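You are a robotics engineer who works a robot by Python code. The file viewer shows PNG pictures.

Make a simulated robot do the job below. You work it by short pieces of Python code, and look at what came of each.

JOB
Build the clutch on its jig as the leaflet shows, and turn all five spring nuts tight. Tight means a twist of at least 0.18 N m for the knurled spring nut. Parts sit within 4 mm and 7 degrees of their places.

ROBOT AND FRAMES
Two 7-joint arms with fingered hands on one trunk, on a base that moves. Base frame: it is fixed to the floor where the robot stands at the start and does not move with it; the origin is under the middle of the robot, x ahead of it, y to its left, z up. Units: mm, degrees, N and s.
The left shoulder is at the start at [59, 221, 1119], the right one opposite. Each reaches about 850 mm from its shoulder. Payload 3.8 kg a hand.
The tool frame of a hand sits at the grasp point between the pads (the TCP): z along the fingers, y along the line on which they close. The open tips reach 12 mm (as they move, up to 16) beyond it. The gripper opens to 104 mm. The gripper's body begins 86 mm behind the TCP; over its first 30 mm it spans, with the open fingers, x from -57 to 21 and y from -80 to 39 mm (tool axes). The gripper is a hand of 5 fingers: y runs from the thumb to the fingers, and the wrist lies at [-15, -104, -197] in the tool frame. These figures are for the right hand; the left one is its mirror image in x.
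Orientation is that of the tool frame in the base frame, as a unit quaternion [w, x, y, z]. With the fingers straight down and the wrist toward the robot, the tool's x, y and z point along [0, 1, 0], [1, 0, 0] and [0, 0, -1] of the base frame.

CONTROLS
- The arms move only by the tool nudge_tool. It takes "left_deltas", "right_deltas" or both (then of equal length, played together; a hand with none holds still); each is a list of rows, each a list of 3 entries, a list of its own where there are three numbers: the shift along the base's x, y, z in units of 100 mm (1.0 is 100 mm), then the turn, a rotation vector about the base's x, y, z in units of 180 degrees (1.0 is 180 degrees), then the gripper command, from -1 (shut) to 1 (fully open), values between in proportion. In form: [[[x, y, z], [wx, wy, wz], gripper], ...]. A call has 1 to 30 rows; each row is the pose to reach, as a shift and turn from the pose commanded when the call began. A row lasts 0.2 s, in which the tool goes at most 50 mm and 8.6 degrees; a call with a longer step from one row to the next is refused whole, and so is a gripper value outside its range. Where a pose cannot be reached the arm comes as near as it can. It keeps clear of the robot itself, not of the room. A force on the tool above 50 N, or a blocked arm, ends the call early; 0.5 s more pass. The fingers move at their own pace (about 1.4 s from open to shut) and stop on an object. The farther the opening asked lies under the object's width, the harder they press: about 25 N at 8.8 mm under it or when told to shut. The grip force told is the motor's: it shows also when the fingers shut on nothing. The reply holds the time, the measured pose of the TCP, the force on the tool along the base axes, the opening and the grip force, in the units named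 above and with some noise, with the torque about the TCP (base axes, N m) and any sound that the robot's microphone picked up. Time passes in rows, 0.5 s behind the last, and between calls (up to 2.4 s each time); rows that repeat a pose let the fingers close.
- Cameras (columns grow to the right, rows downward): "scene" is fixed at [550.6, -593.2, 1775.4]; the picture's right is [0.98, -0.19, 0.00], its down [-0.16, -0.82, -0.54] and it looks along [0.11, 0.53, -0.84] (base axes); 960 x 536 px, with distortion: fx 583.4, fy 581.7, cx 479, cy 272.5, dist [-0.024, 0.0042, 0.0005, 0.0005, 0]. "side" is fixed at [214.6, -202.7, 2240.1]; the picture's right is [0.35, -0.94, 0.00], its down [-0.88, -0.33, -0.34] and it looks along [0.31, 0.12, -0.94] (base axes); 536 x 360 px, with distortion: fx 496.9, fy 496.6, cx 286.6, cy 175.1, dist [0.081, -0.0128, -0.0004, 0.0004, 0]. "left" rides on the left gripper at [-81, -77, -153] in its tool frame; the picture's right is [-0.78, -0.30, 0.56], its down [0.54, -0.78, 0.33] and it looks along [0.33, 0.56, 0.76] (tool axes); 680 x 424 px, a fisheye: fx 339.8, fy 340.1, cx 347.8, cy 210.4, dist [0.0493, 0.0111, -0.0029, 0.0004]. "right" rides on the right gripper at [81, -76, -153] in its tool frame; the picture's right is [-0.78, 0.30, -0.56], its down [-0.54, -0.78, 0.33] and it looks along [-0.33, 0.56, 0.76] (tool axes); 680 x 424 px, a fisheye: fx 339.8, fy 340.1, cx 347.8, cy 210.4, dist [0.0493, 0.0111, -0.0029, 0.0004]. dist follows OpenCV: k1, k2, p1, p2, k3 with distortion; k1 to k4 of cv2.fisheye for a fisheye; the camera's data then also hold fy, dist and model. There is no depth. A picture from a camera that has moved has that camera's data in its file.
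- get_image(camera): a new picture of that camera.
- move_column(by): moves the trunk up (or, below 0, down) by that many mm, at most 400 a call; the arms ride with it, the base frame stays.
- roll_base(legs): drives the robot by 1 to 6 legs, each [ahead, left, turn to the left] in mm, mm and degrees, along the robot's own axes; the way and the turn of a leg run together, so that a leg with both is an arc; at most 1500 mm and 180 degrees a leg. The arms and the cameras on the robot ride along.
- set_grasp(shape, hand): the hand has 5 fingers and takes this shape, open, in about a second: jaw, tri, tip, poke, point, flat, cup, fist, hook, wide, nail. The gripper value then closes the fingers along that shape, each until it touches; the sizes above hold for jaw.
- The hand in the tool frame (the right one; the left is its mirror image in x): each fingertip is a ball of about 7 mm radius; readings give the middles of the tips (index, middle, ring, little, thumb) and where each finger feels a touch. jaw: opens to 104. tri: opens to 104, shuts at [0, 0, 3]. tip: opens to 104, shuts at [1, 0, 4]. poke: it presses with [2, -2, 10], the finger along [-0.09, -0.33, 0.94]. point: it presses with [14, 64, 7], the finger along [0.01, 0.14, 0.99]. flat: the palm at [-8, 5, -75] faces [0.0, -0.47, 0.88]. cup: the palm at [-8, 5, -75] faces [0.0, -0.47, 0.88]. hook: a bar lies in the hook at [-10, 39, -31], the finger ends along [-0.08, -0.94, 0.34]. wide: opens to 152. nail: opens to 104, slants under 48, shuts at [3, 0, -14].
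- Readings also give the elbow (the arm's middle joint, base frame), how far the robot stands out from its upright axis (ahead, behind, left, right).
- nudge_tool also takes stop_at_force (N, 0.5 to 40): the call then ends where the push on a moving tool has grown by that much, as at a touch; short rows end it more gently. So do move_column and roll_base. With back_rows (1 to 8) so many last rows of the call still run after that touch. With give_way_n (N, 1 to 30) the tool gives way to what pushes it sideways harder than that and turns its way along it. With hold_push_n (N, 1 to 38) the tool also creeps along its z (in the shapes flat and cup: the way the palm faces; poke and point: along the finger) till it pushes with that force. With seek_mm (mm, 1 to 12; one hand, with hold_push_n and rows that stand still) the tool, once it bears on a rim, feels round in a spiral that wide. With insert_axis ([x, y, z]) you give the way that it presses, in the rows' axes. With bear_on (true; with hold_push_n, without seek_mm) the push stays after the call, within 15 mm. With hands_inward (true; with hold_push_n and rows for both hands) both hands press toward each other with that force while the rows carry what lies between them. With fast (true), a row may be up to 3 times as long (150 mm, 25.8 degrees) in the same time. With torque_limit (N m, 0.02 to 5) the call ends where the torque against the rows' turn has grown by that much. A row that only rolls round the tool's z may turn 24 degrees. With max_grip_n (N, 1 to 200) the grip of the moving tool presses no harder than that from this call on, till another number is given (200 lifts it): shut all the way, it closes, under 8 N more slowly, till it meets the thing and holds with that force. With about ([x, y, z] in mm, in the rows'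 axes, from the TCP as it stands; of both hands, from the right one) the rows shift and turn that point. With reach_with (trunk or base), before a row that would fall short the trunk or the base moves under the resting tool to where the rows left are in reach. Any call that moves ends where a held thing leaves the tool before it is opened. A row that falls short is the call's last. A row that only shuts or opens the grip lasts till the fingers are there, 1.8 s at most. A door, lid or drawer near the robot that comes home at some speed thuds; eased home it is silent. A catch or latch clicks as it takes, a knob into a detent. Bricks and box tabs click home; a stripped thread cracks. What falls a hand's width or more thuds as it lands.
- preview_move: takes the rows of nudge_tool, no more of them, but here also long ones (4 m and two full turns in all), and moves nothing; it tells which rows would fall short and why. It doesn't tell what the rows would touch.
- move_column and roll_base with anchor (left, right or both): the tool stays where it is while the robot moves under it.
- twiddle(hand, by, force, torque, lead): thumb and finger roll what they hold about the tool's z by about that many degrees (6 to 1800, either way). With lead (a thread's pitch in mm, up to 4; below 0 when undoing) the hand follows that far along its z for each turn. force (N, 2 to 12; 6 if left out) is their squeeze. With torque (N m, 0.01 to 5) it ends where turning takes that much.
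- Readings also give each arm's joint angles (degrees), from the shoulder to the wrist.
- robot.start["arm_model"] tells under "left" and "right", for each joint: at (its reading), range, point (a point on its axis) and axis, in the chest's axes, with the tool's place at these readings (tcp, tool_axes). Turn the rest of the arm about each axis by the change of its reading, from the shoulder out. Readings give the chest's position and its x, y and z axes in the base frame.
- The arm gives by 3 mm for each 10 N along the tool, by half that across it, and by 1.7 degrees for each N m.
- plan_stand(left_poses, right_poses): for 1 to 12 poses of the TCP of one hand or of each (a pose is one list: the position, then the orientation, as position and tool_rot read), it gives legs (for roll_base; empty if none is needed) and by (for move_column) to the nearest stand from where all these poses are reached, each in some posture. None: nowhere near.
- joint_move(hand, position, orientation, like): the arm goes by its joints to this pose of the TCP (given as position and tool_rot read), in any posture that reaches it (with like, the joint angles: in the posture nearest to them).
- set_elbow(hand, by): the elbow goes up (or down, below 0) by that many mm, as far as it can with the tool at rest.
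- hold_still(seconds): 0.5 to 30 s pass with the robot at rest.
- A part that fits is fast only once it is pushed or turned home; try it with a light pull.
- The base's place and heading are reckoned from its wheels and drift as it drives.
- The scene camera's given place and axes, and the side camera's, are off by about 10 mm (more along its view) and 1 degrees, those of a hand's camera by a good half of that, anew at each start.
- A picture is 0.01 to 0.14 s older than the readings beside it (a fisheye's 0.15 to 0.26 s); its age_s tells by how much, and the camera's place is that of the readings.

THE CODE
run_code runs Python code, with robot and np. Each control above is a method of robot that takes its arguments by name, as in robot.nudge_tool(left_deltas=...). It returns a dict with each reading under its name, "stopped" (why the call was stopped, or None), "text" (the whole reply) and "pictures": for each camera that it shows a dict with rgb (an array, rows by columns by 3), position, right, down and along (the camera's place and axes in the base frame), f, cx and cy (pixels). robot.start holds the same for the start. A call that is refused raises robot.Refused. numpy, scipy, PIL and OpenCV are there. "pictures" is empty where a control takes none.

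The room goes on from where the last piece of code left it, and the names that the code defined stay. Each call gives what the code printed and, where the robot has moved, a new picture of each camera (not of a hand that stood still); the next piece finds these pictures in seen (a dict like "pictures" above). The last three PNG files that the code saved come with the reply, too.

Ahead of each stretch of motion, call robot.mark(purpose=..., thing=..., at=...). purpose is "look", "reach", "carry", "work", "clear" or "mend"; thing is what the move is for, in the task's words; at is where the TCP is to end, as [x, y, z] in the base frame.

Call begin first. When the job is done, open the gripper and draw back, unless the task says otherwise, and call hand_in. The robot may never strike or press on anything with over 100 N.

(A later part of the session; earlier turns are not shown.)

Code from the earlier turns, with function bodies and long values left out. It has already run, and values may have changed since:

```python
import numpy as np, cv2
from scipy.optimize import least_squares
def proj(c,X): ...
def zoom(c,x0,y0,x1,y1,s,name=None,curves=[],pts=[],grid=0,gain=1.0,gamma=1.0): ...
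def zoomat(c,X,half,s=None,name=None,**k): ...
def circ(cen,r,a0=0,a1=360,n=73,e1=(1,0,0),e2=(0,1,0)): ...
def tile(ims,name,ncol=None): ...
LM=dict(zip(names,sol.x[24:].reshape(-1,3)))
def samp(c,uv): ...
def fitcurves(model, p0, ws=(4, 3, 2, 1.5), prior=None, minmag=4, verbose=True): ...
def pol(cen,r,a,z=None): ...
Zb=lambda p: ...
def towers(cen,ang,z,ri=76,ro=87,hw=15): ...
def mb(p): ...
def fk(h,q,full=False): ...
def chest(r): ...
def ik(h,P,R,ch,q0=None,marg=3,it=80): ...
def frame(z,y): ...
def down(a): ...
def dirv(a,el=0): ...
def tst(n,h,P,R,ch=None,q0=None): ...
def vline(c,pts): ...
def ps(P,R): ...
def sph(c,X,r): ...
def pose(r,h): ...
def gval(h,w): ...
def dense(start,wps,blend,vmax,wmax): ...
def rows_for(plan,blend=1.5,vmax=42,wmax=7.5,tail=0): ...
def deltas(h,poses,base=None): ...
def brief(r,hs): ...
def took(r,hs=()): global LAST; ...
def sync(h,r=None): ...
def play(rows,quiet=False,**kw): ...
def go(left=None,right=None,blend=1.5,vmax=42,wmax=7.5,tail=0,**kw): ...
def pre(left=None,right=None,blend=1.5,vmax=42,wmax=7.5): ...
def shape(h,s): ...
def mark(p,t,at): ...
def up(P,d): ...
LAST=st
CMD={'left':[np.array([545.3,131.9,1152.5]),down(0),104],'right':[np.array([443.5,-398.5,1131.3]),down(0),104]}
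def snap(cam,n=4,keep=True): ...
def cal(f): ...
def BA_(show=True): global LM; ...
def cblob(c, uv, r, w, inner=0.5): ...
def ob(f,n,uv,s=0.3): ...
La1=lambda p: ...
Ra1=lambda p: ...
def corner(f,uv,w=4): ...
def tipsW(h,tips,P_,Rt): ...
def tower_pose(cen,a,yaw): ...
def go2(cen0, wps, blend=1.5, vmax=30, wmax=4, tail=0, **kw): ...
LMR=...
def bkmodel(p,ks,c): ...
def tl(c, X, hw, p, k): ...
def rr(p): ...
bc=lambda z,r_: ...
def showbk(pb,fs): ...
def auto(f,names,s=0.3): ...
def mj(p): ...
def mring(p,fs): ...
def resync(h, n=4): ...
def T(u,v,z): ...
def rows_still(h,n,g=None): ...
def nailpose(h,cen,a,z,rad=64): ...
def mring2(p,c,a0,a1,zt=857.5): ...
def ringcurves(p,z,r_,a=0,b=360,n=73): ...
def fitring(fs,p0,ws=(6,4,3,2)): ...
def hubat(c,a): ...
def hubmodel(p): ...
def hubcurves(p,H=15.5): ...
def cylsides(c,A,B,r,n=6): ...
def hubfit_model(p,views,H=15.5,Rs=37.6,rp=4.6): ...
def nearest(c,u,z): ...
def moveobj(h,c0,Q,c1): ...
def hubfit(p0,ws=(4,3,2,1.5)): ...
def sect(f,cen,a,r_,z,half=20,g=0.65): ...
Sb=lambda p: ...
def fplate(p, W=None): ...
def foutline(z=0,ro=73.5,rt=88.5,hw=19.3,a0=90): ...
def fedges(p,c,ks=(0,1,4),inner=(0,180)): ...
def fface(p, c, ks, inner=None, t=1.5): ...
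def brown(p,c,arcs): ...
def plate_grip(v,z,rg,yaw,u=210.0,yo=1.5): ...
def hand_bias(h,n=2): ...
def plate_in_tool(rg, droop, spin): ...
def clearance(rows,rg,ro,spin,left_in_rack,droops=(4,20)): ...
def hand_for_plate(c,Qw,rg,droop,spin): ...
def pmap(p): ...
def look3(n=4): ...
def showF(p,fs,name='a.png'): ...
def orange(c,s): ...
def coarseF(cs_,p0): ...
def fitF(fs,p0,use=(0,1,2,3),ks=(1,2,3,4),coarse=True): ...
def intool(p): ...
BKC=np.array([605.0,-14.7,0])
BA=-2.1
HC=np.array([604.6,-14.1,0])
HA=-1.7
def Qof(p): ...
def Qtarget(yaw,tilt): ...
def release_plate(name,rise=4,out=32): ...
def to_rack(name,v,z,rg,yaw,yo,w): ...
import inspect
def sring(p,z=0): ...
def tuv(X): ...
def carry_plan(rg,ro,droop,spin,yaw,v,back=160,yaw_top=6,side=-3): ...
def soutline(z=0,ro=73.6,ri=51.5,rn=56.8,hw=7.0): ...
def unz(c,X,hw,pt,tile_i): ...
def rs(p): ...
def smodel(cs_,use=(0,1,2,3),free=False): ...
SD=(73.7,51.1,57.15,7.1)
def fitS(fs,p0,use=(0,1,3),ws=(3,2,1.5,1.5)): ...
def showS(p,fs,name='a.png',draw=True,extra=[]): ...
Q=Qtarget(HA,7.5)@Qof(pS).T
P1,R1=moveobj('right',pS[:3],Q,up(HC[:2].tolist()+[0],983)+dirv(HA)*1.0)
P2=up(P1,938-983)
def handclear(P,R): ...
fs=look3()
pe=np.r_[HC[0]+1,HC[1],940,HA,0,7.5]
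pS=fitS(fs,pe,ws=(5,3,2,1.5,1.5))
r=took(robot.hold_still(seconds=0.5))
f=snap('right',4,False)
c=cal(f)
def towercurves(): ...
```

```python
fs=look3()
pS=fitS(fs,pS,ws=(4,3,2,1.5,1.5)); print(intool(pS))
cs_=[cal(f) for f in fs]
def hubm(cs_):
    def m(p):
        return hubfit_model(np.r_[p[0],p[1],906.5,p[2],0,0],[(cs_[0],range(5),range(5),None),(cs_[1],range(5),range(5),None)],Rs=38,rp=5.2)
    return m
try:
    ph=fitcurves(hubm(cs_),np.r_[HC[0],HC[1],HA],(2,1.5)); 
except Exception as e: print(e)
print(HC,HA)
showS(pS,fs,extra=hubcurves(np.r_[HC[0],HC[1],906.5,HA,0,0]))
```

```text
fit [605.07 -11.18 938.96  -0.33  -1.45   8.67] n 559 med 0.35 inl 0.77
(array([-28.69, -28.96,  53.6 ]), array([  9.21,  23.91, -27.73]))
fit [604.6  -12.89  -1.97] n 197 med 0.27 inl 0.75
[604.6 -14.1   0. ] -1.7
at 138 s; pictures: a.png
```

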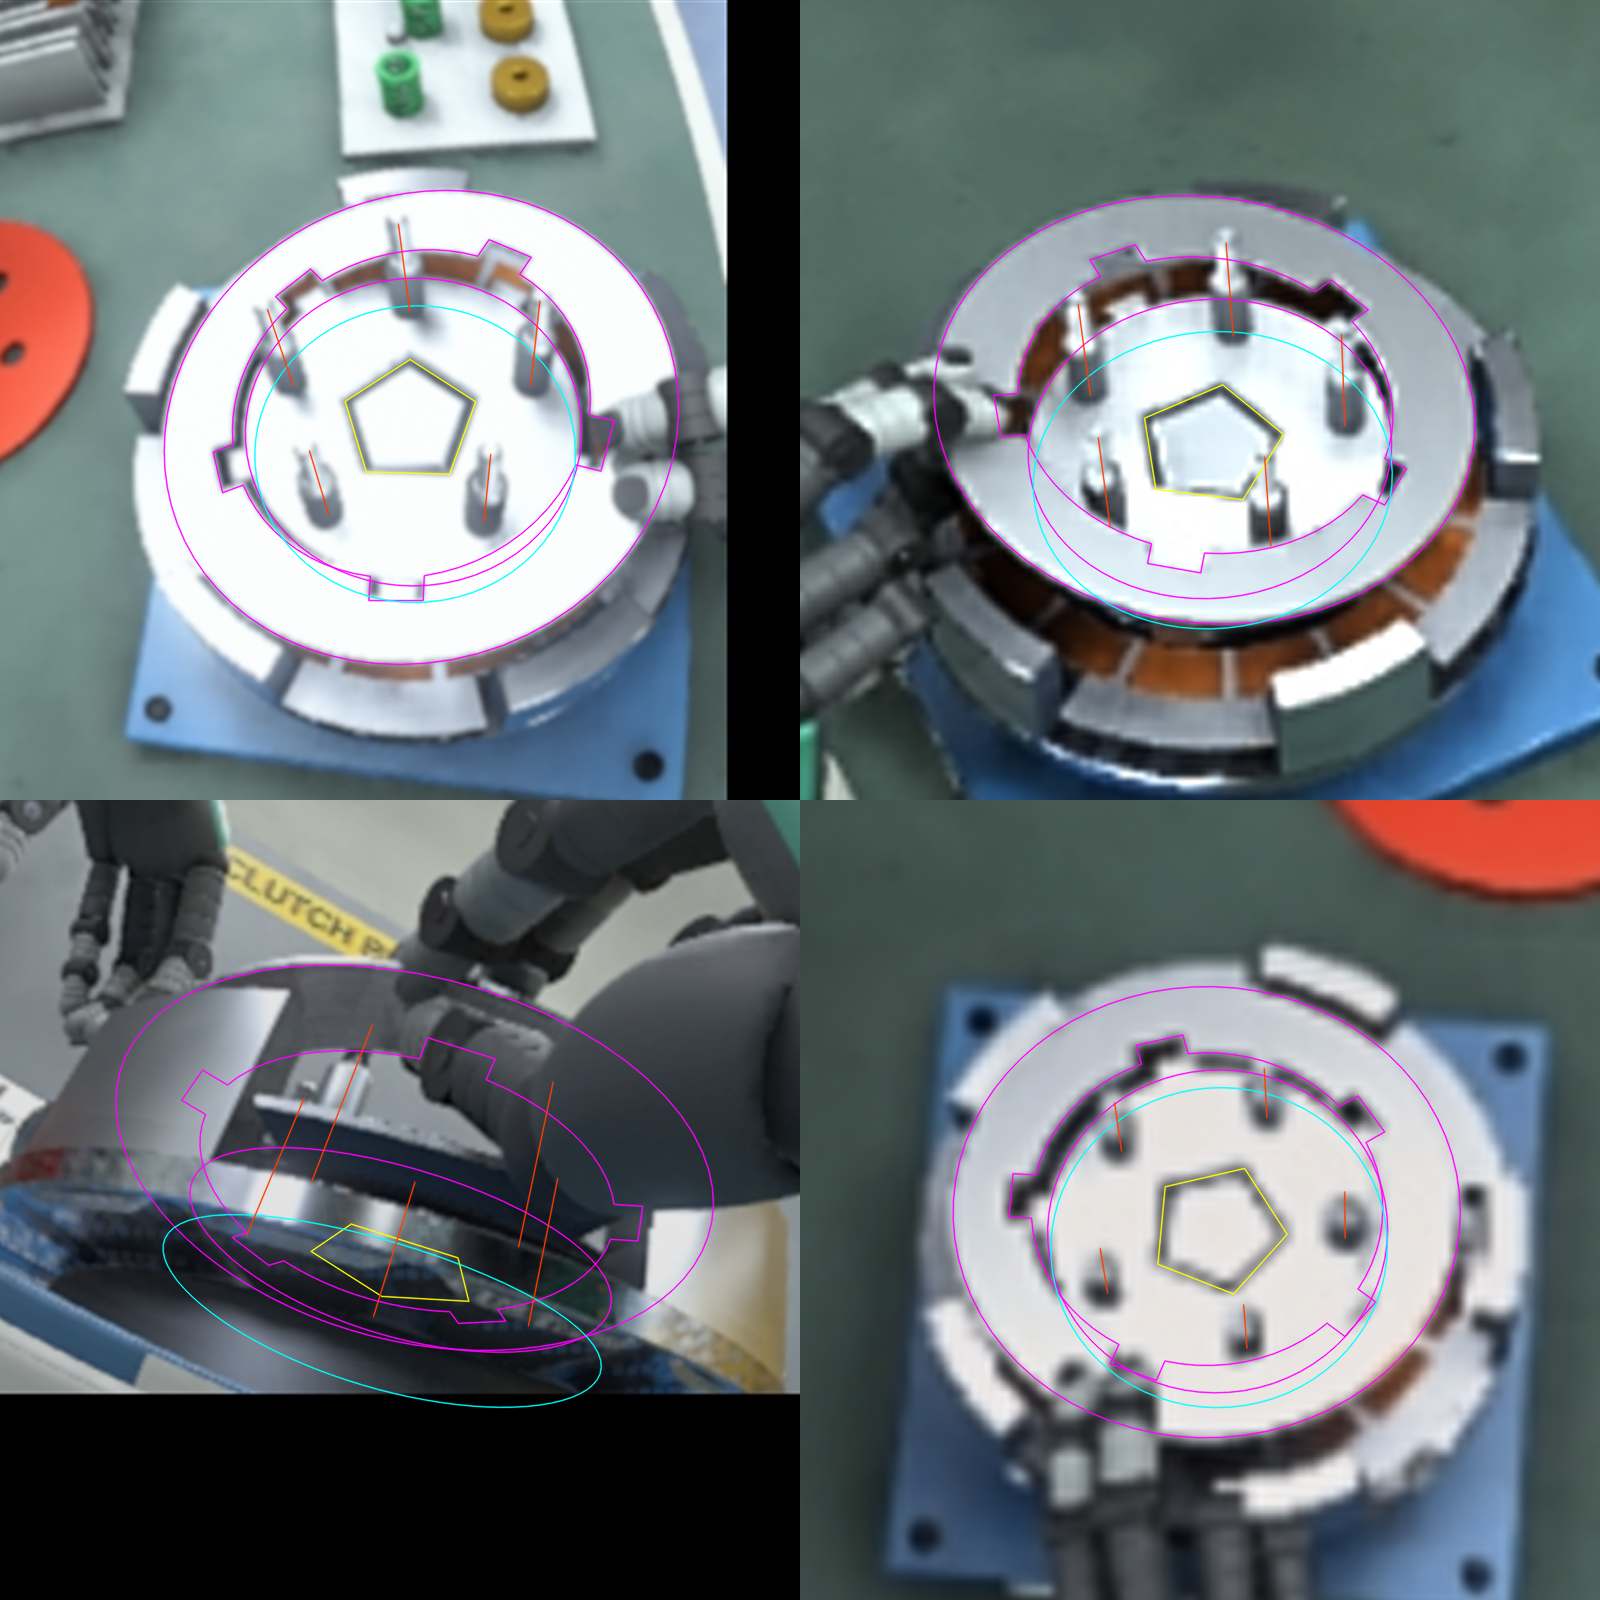

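```python
for i in (0,1,3):
    def m(p): return hubfit_model(np.r_[p[0],p[1],906.5,p[2],0,0],[(cs_[i],range(5),range(5),None)],Rs=38,rp=5.2)
    fitcurves(m,np.r_[HC[0],HC[1],HA],(2,1.5))
def m(p): return hubfit_model(np.r_[p[0],p[1],p[3],p[2],0,0],[(cs_[i],range(5),range(5),None) for i in (0,1,3)],Rs=38,rp=5.2)
fitcurves(m,np.r_[HC[0],HC[1],HA,906.5],(2,1.5))
print(LMR); print([k for k in LM])
f=dict(fs[0]); f['obs']={}; auto(f,['b_fl','b_fr','b_nl','b_nr','b_bl','b_br','n1','n2','h1','h2','h3','h4','h5'])
f=dict(fs[1]); f['obs']={}; auto(f,list(LM))
```

```text
fit [604.88 -13.78  -1.86] n 99 med 0.2 inl 0.76
fit [604.75 -12.61  -1.97] n 100 med 0.15 inl 0.75
fit [602.59 -14.61  -1.78] n 100 med 0.18 inl 0.87
fit [604.75 -13.47  -1.89 907.38] n 294 med 0.22 inl 0.76
{'b': (4.6, [0, 0, -1]), 'h': (6.2, [-1, 1, 0]), 'n': (3.0, [-1, 0, 0]), 'ic_red': (7, [1, -1, 0]), 'ic_nut': (7, [0, 0, -1]), 'ic_spr': (7, [-1, 0, 0]), 'gw': (24, [1, 0, -1])}
['b_fl', 'b_fr', 'b_nl', 'b_nr', 'h1', 'h2', 'h3', 'h4', 'h5', 'n1', 'n2', 'n3', 'n4', 'n5', 'j_fl', 'j_fr', 'j_nl', 'j_nr', 't_fl', 't_nl', 't_fr', 't_nr', 'knob', 'l_br', 'l_tl', 'l_tr', 'l_bl', 'gw', 'w1', 'w2', 'w3', 'bkc', 'hubc', 'ic_nut', 'ic_red', 'ic_spr', 'mat_nl']
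b_fl [-0.2 -0.5]; b_fr [-6.   2.5]; b_nl [-0.1 -0.9]; b_nr [13.2 -0.2]; Traceback (most recent call last):
  File "code90", line 7, in <module>
    f=dict(fs[0]); f['obs']={}; auto(f,['b_fl','b_fr','b_nl','b_nr','b_bl','b_br','n1','n2','h1','h2','h3','h4','h5'])
                                ~~~~^^^^^^^^^^^^^^^^^^^^^^^^^^^^^^^^^^^^^^^^^^^^^^^^^^^^^^^^^^^^^^^^^^^^^^^^^^^^^^^^^^
  File "code30", line 6, in auto
    u0=proj(c,LM[n])[0]; d=np.linalg.norm(LM[n]-c['position'])
              ~~^^^
KeyError: 'b_bl'
at 138 s; pictures: none, as the robot has not moved
```

```python
HC=np.array([604.8,-13.5,0]); HA=-1.9
pm=pS.copy(); pm[4]=0.3
w=[]
for cz,tl,fx in ((939.5,10.5,1.3),(931,14,2.0)):
    P_,R_=moveobj('right',pm[:3],Qtarget(HA,tl)@Qof(pm).T,up(HC,cz)+dirv(HA)*fx); w.append((P_,R_,0,3)); print(P_)
r=go(right=w,wmax=1.2,blend=0.8,tail=2,stop_at_force=3)
fs=look3()
pS=fitS(fs,np.r_[HC[0]+2,HC[1],931,HA,0,14],ws=(4,3,2,1.5,1.5)); showS(pS,fs); print(intool(pS))
```

```text
[540.05  -9.34 951.9 ]
[541.63  -9.39 947.42]
t=140.2 stop=None
 right: P=[542.5  -8.8 946.7] dP=[ 0.87  0.59 -0.72] dR=[ 0.36 -0.11  0.15] F=[-0.7, -0.1, -0.1] M=[0.0, 0.15, 0.03] w=0.1 gf=24.6 q=[51, 35, -82, 94, -108, -72, 139] el=[233, -365, 926]
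  left_mean force: [0.27, 0.01, -0.28]
  right_mean force: [-0.58, -0.49, -0.02]
  right_touch: [[7.9, -0.2, 1.1], [-6.2, 1.6, 2.6], None, None, [-0.8, -2.4, 2.7]]
  right joints allow a turn about the tool's z of: [180.0, -160.0]
fit [607.14 -16.12 925.47  -0.53   1.3    9.04] n 389 med 0.47 inl 0.57
(array([-30.76, -34.42,  51.85]), array([  9.36,  18.29, -26.23]))
at 140 s; pictures: scene, right, side, a.png
```

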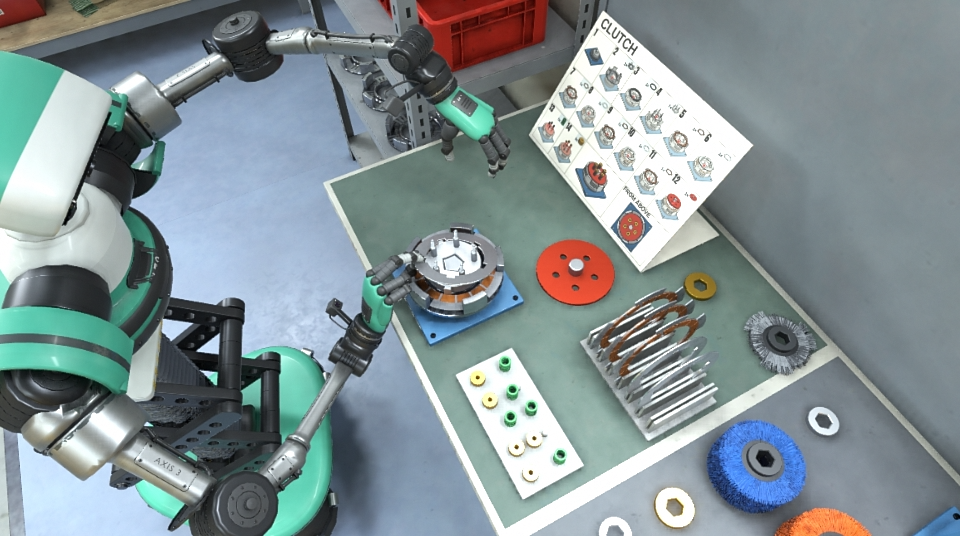

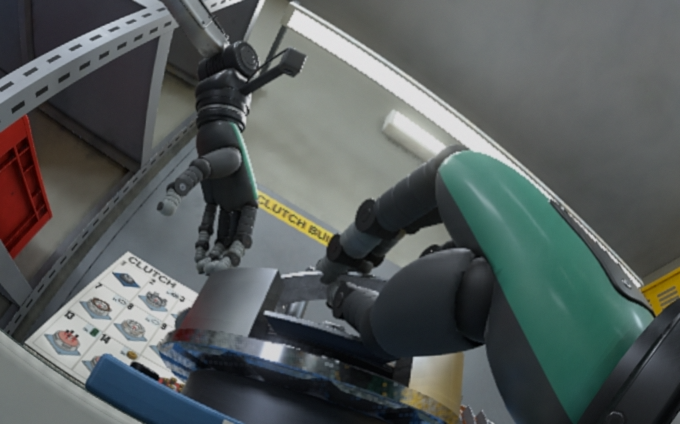

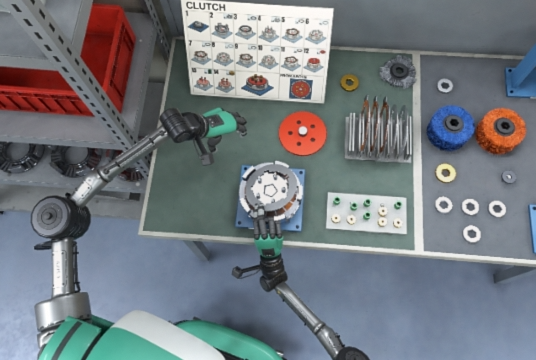

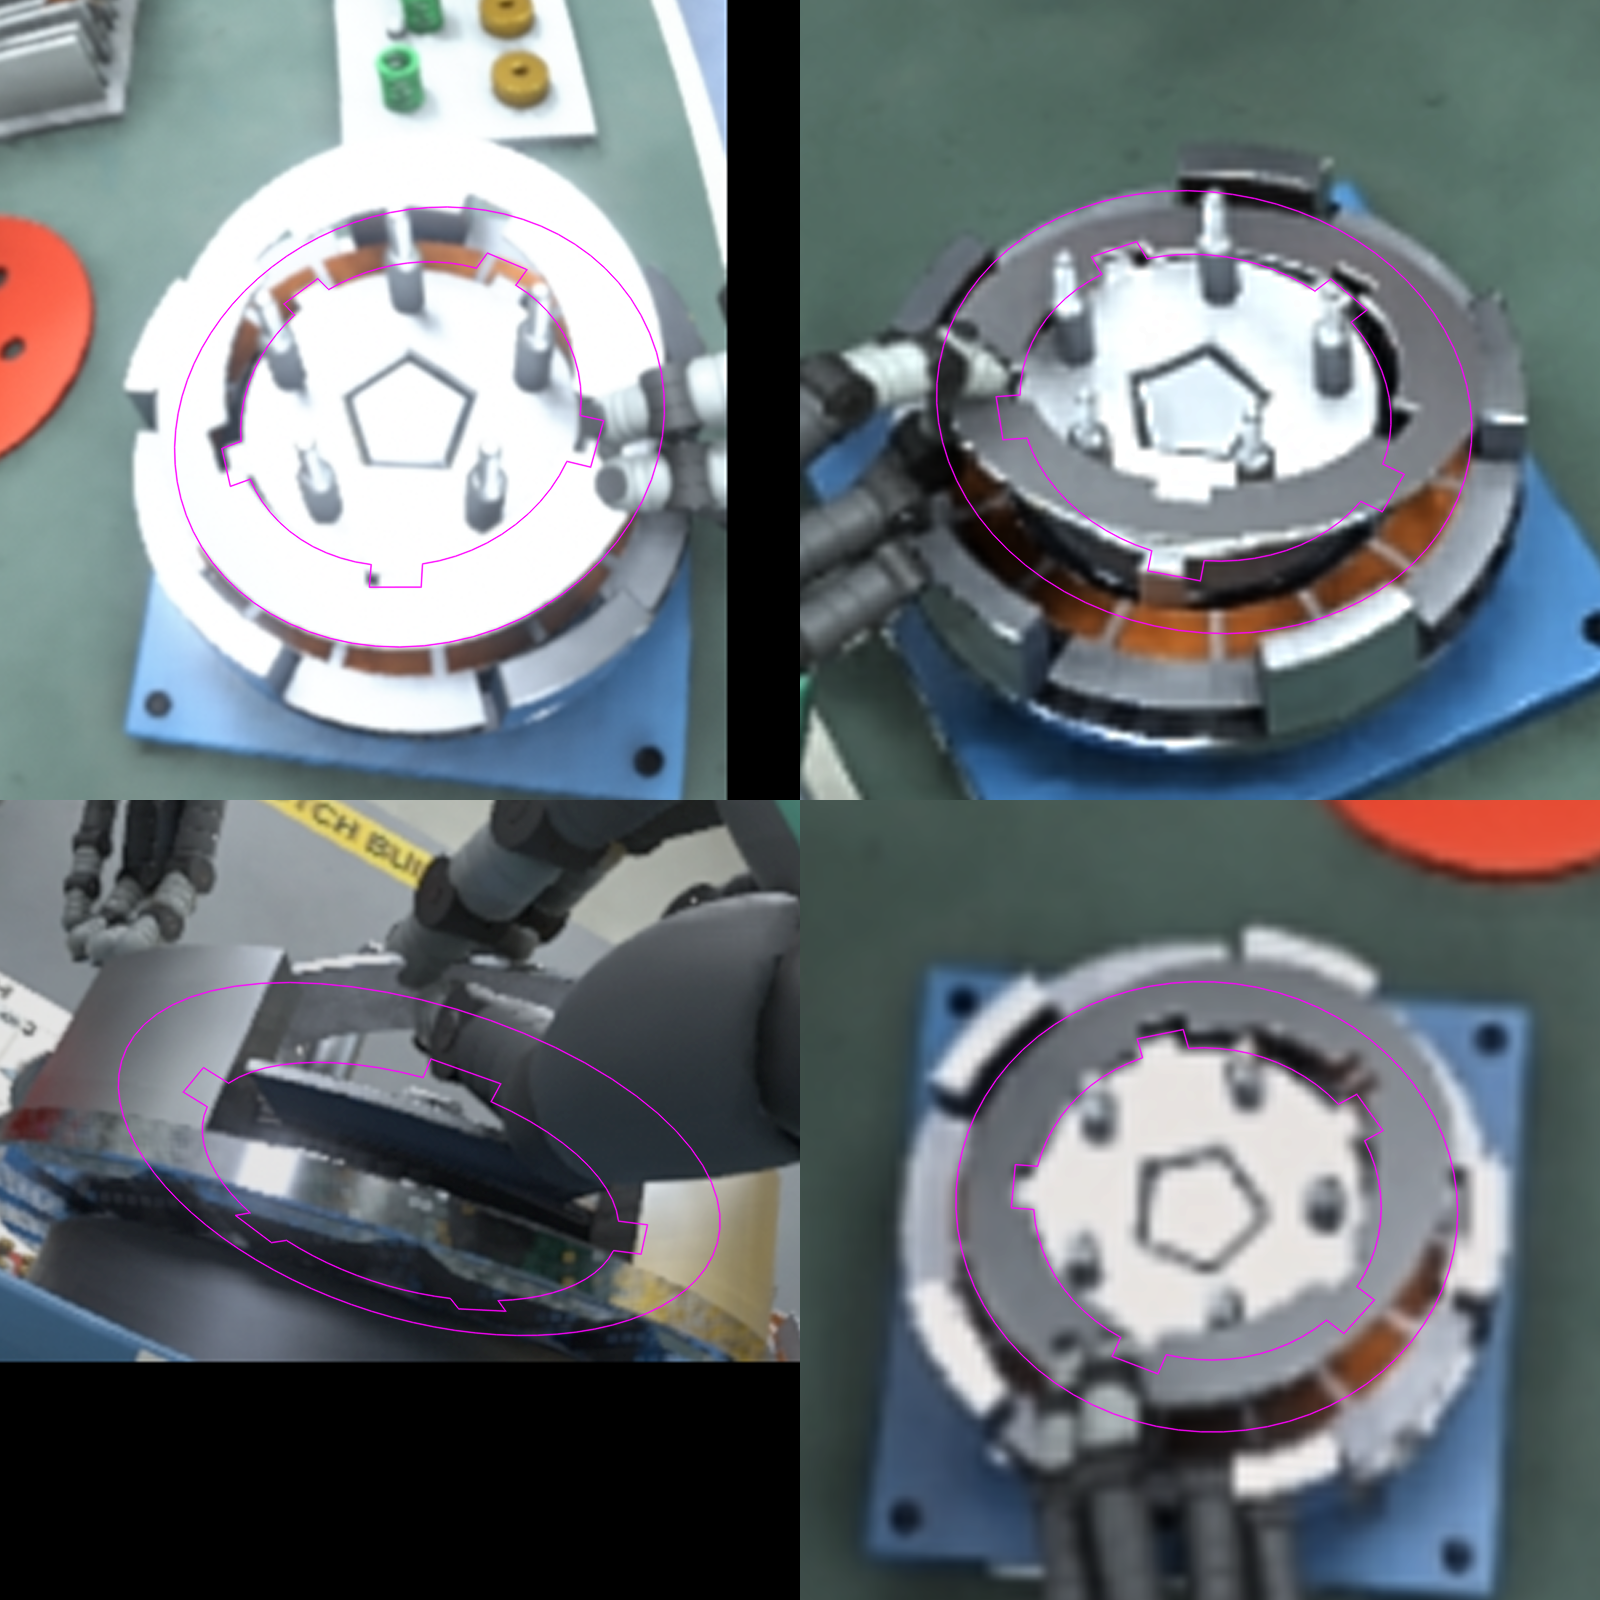

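```python
cs_=[cal(f) for f in fs]
def manualS(obs,cen,p0):
    hws=(150,62,150,42)
    def rs(p):
        W=pmap(p); return np.concatenate([proj(cs_[i],W(pol([0,0,0],57.1,a)))[0]-unz(cs_[i],cen,hws[i],pt,i) for i,a,pt in obs])
    s=least_squares(rs,p0,loss='soft_l1'); print(s.x,rs(s.x).round(1)); return s.x
p1=manualS([(0,36,(213,450)),(0,252,(488,202)),(0,324,(272,245)),(0,108,(393,588)),(1,252,(1183,500)),(1,324,(1410,422)),(1,36,(1355,275)),(1,108,(1125,245)),(3,36,(1163,1018)),(3,324,(1368,1070))],pS[:3],np.r_[608,-13,935,0,-15,10])
pS=fitS(fs,p1,ws=(3,2,1.5,1.5)); showS(pS,fs); print(intool(pS)); print(LAST['right_fingertips'])
```

```text
[609.82 -14.66 942.28   0.09 -15.09   6.71] [-0.5  1.3  0.4 -0.2 -1.  -0.2 -1.2 -1.3 -0.9  0.2 -1.4  1.  -0.5  0.2 -1.7  0.8 -0.7  0.4 -0.6  0.1]
fit [609.85 -14.75 940.53  -0.11 -16.23   5.72] n 534 med 0.27 inl 0.78
(array([-31.68, -20.21,  57.61]), array([ -9.13,  22.2 , -20.72]))
[[9.5, 2.0, 2.8], [-5.8, 6.6, 4.0], [-24.9, -4.7, -64.7], [-36.8, -6.0, -69.9], [-1.9, -6.2, 2.3]]
at 140 s; pictures: a.png
```

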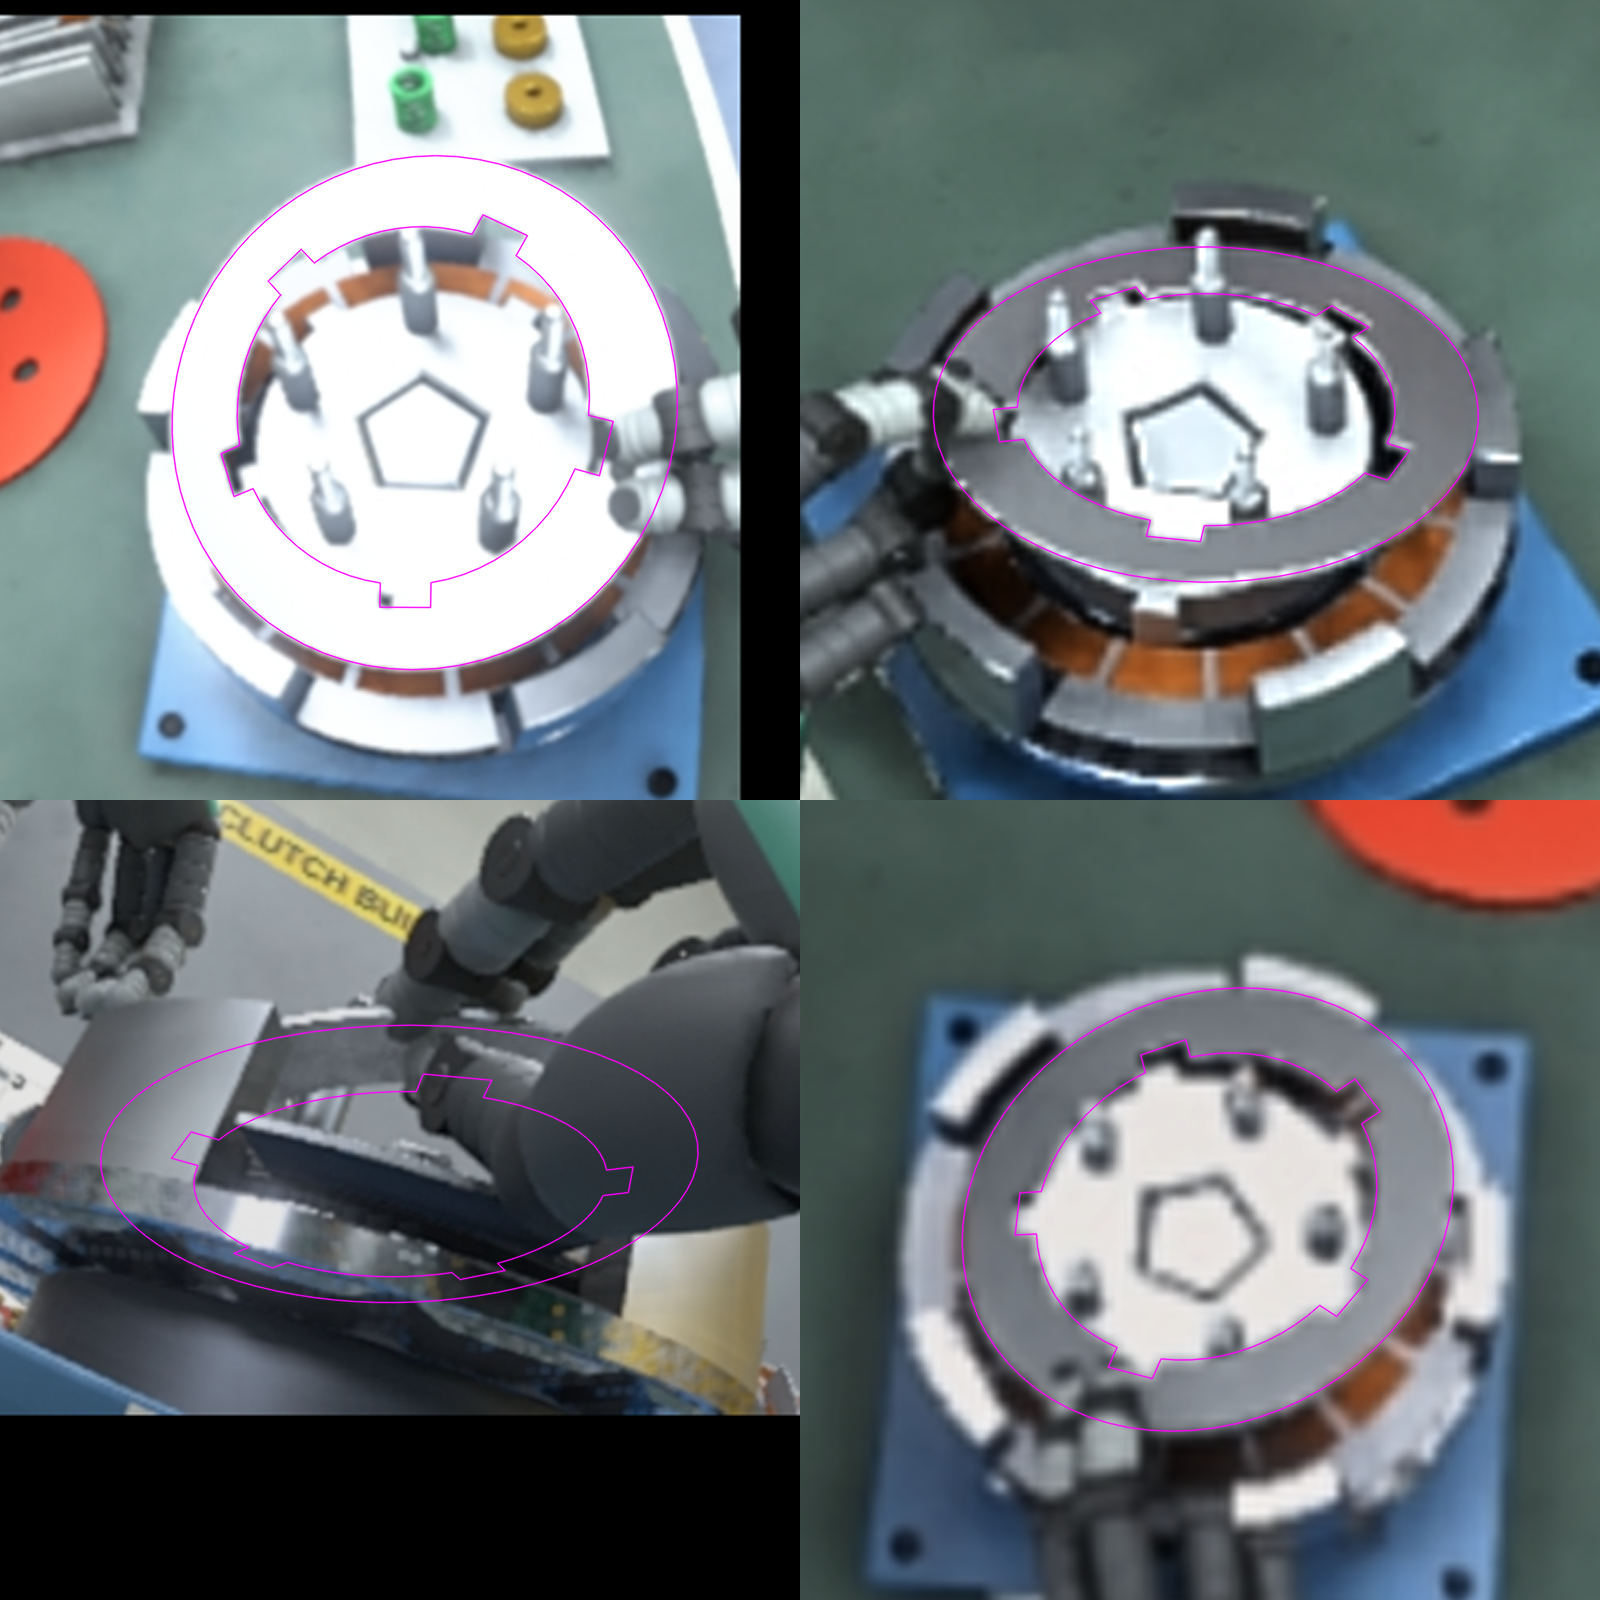

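```python
def Qw(yaw,roll,tilt): return Qof([0,0,0,yaw,roll,tilt])
w=[]
for cz,ro_,tl,fx,fy in ((940,-10,7.5,2.0,0.8),(929,-4,14,2.2,0.4)):
    P_,R_=moveobj('right',pS[:3],Qw(HA,ro_,tl)@Qof(pS).T,up(HC,cz)+[fx,fy,0]); w.append((P_,R_,0,3)); print(P_,R_[2])
print(handclear(*w[-1][:2]))
r=go(right=w,wmax=1.8,blend=0.8,tail=2,stop_at_force=3)
print(r['right_fingertips'])
fs=look3(); cs_=[cal(f) for f in fs]
def searchS(fs,c0,P_,rolls=(-16,-8,0,8),tilts=(6,10,14),yaw=HA):
    # several starts; keep the fit with the most edge support
    cs_=[cal(f) for f in fs]; m=smodel(cs_,(0,1,3)); best=[]
    for ro_ in rolls:
        for tl in tilts:
            p=np.r_[c0[0],c0[1],P_[2]-67*np.sin(np.radians(tl)),yaw,ro_,tl]
            try: p=fitcurves(m,p,(5,3,2,1.5),verbose=False)
            except Exception as e: continue
            best.append((escore(m(p)),p))
    best.sort(key=lambda x:-x[0]); 
    for s_,p in best[:3]: print(round(s_,3),p)
    return best[0][1]
def escore(o):
    t=[]
    for it in o:
        c,X=it[:2]; uv=proj(c,X); d=np.gradient(uv,axis=0); n=np.c_[-d[:,1],d[:,0]]; n/=np.linalg.norm(n,axis=1)[:,None]+1e-9
        ok=(uv[:,0]>2)&(uv[:,1]>2)&(uv[:,0]<c['rgb'].shape[1]-3)&(uv[:,1]<c['rgb'].shape[0]-3)
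        g=np.linalg.norm(samp(c,uv+0.8*n)-samp(c,uv-0.8*n),axis=1); t.append(np.minimum(g,50)*ok/50)
    return float(np.concatenate(t).mean())
pS=searchS(fs,(HC[0]+2,HC[1]),CMD['right'][0]); showS(pS,fs); print(intool(pS))
```

```text
[539.01  -5.46 949.14] [0.03 0.98 0.2 ]
[540.83  -6.12 946.44] [0.17 0.98 0.13]
{'cam': (76, 145), 'cam2': (96, 173), 'wrist': (109, 151), 'flange': (79, 122), 'thumb': (39, 27), 'hand': (97, 60), 'ring': (78, 31), 'little': (74, 36)}
t=143.1 stop=None
 right: P=[539.5  -6.3 946.7] dP=[-1.33 -0.18  0.26] dR=[ 0.21 -0.11 -0.07] F=[0.6, 1.0, -0.6] M=[-0.03, 0.08, 0.03] w=0.1 gf=25.0 q=[46, 30, -78, 96, -100, -75, 137] el=[223, -342, 900]
  left_mean force: [-0.13, -0.17, -0.1]
  right_mean force: [-0.38, -0.16, -1.2]
  right_touch: [[6.8, 1.0, 2.4], [-11.0, 1.8, 2.8], None, None, [-1.8, -2.5, 2.7]]
  right joints allow a turn about the tool's z of: [130.0, -100.0]
[[7.1, 3.5, 4.5], [-10.5, 5.5, 4.4], [-24.9, -4.7, -64.7], [-36.8, -6.0, -69.9], [-1.9, -6.2, 2.3]]
0.736 [607.02 -14.6  927.31  -2.21   1.75  14.24]
0.736 [607.02 -14.6  927.31  -2.21   1.75  14.24]
0.736 [607.02 -14.6  927.31  -2.21   1.75  14.24]
(array([-33.37, -21.56,  56.93]), array([ -3.29,  20.51, -22.45]))
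at 143 s; pictures: scene, right, side, a.png
```

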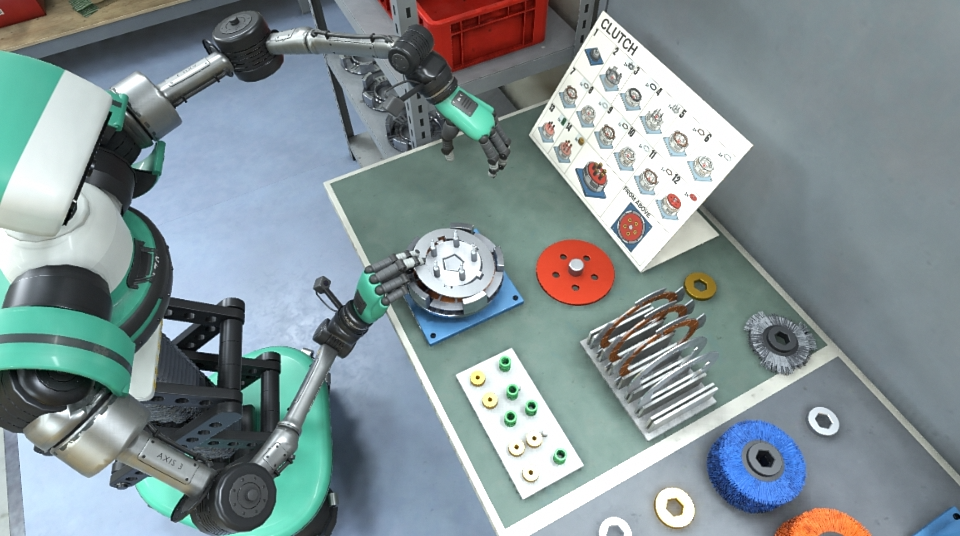

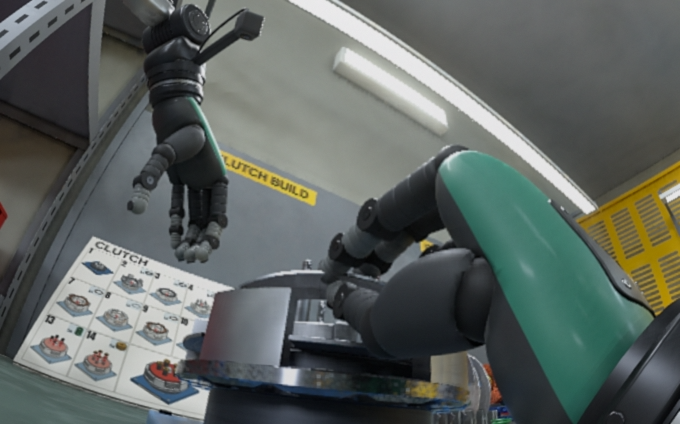

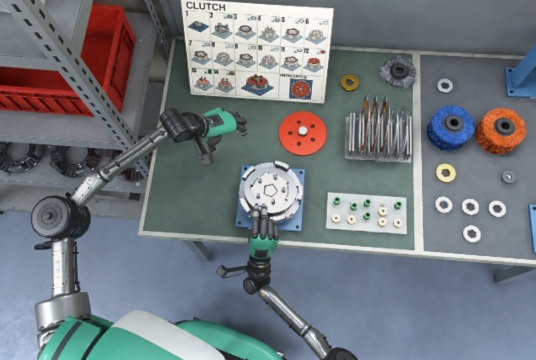

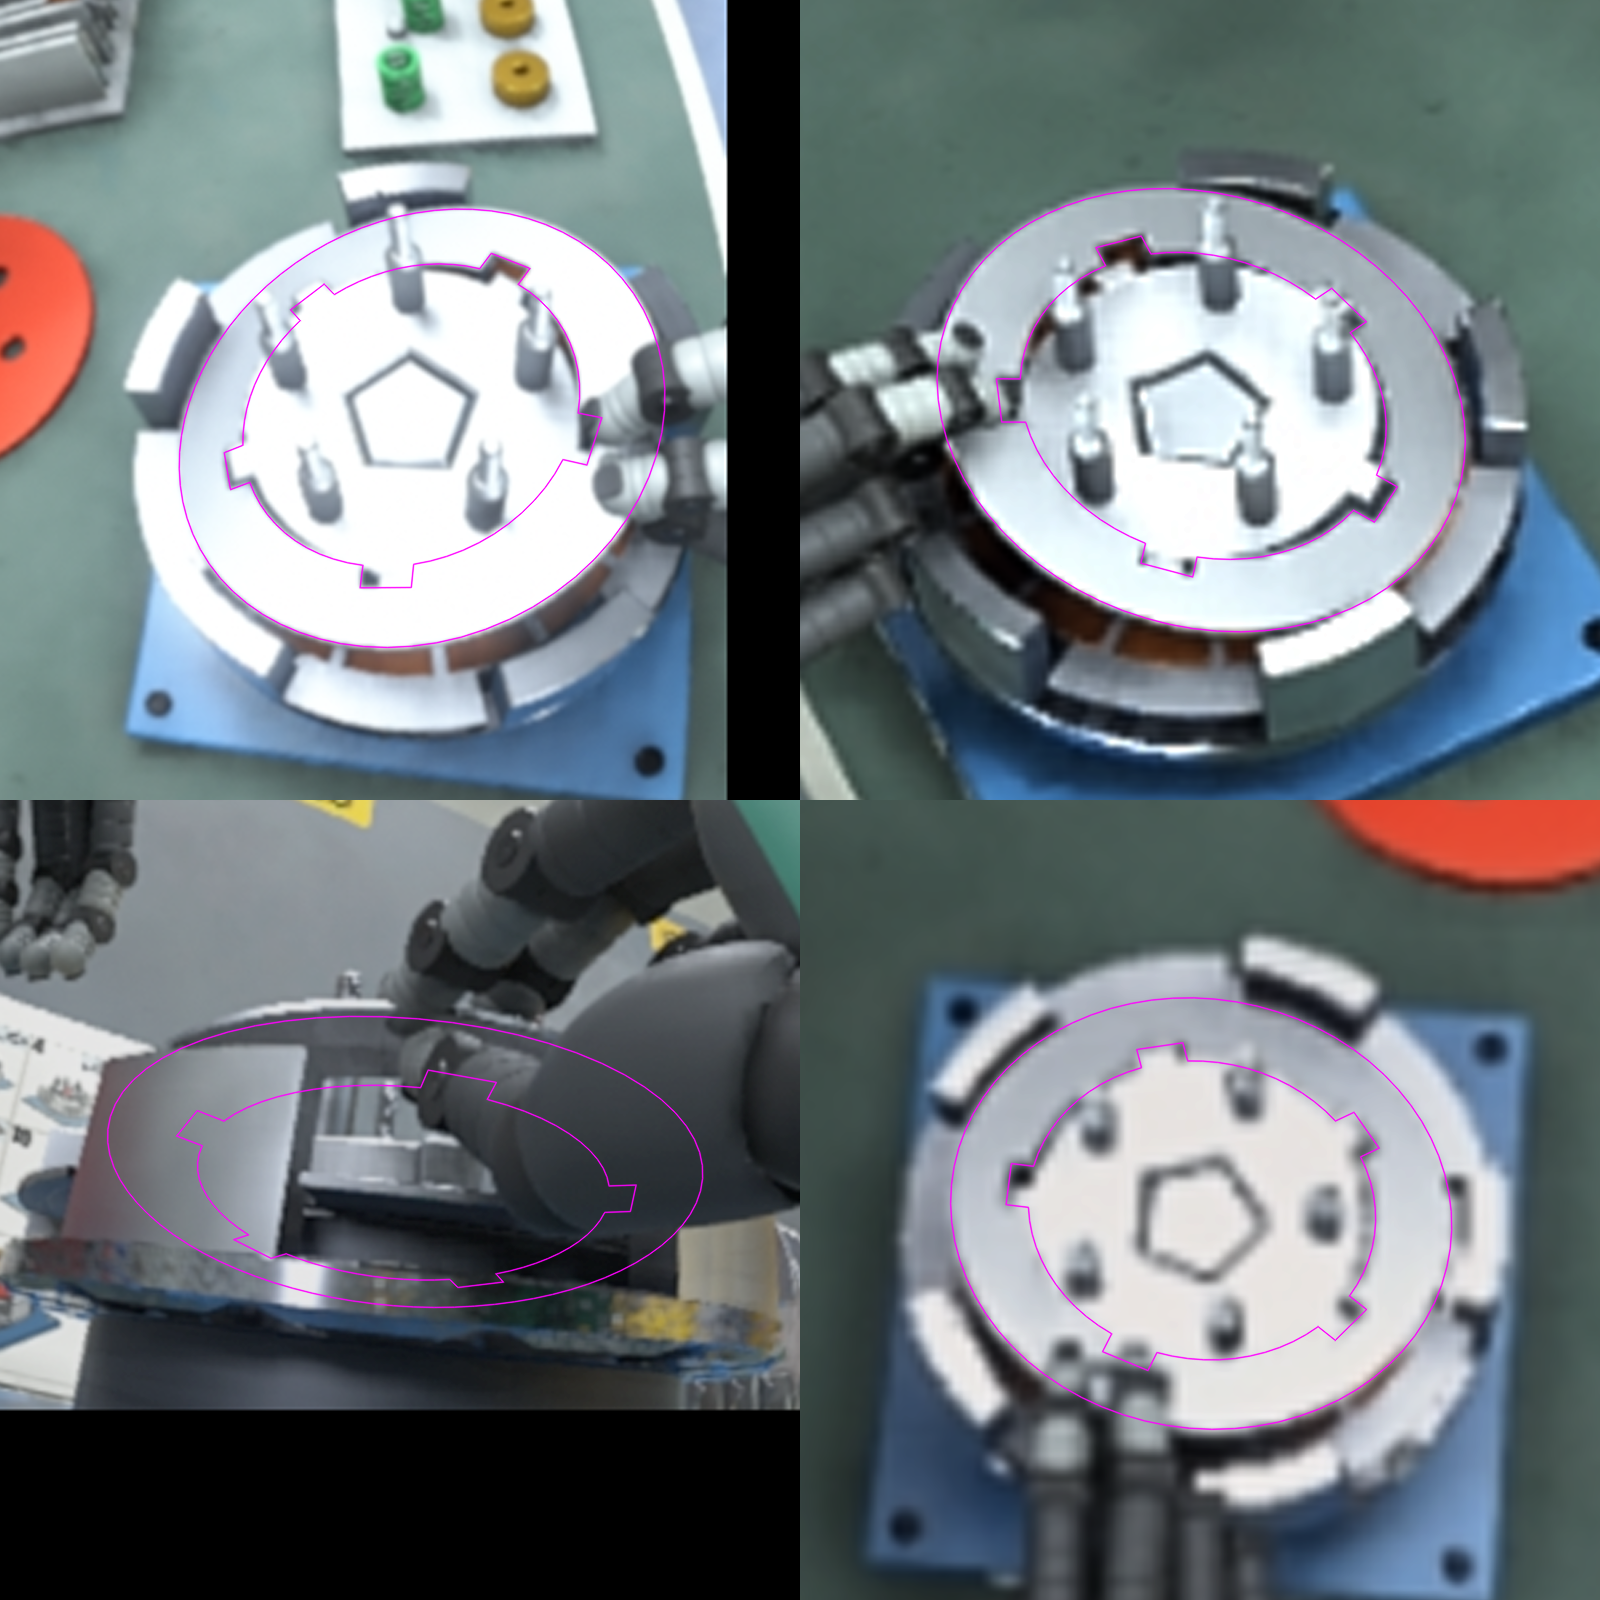

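```python
def release_plate(name,rise=4,out=32,dy=0):
    a=CMD['right'][0].copy()+[0,dy,0]; d=dirv(BA)
    mark('clear',name,a-d*out)
    go(right=[(up(a,rise),None,10)],blend=0.1,tail=1,quiet=True)
    return go(right=[(up(a,rise)-d*out,None,10,6)],blend=0.5,quiet=True)
r=release_plate('first steel plate',4,30,0.8); brief(r,['right'])
fs=look3()
pS=fitS(fs,np.r_[HC[0],HC[1],909,HA,0,0],ws=(4,3,2,1.5)); showS(pS,fs); showS(pS,fs,'b.png',False)
```

```text
t=145.8 stop=None
 right: P=[511.6  -5.1 949.8] dP=[ 0.75 -0.88 -0.64] dR=[ 0.23 -0.21 -0.19] F=[-1.3, 0.2, -0.2] M=[-0.04, -0.04, 0.01] w=10.0 gf=0.0 q=[44, 32, -79, 102, -101, -76, 133] el=[210, -350, 897]
  right joints allow a turn about the tool's z of: [120.0, -100.0]
fit [604.61 -11.94 915.3   -0.57   3.33   0.49] n 428 med 0.59 inl 0.51
at 146 s; pictures: scene, right, side, a.png, b.png
```

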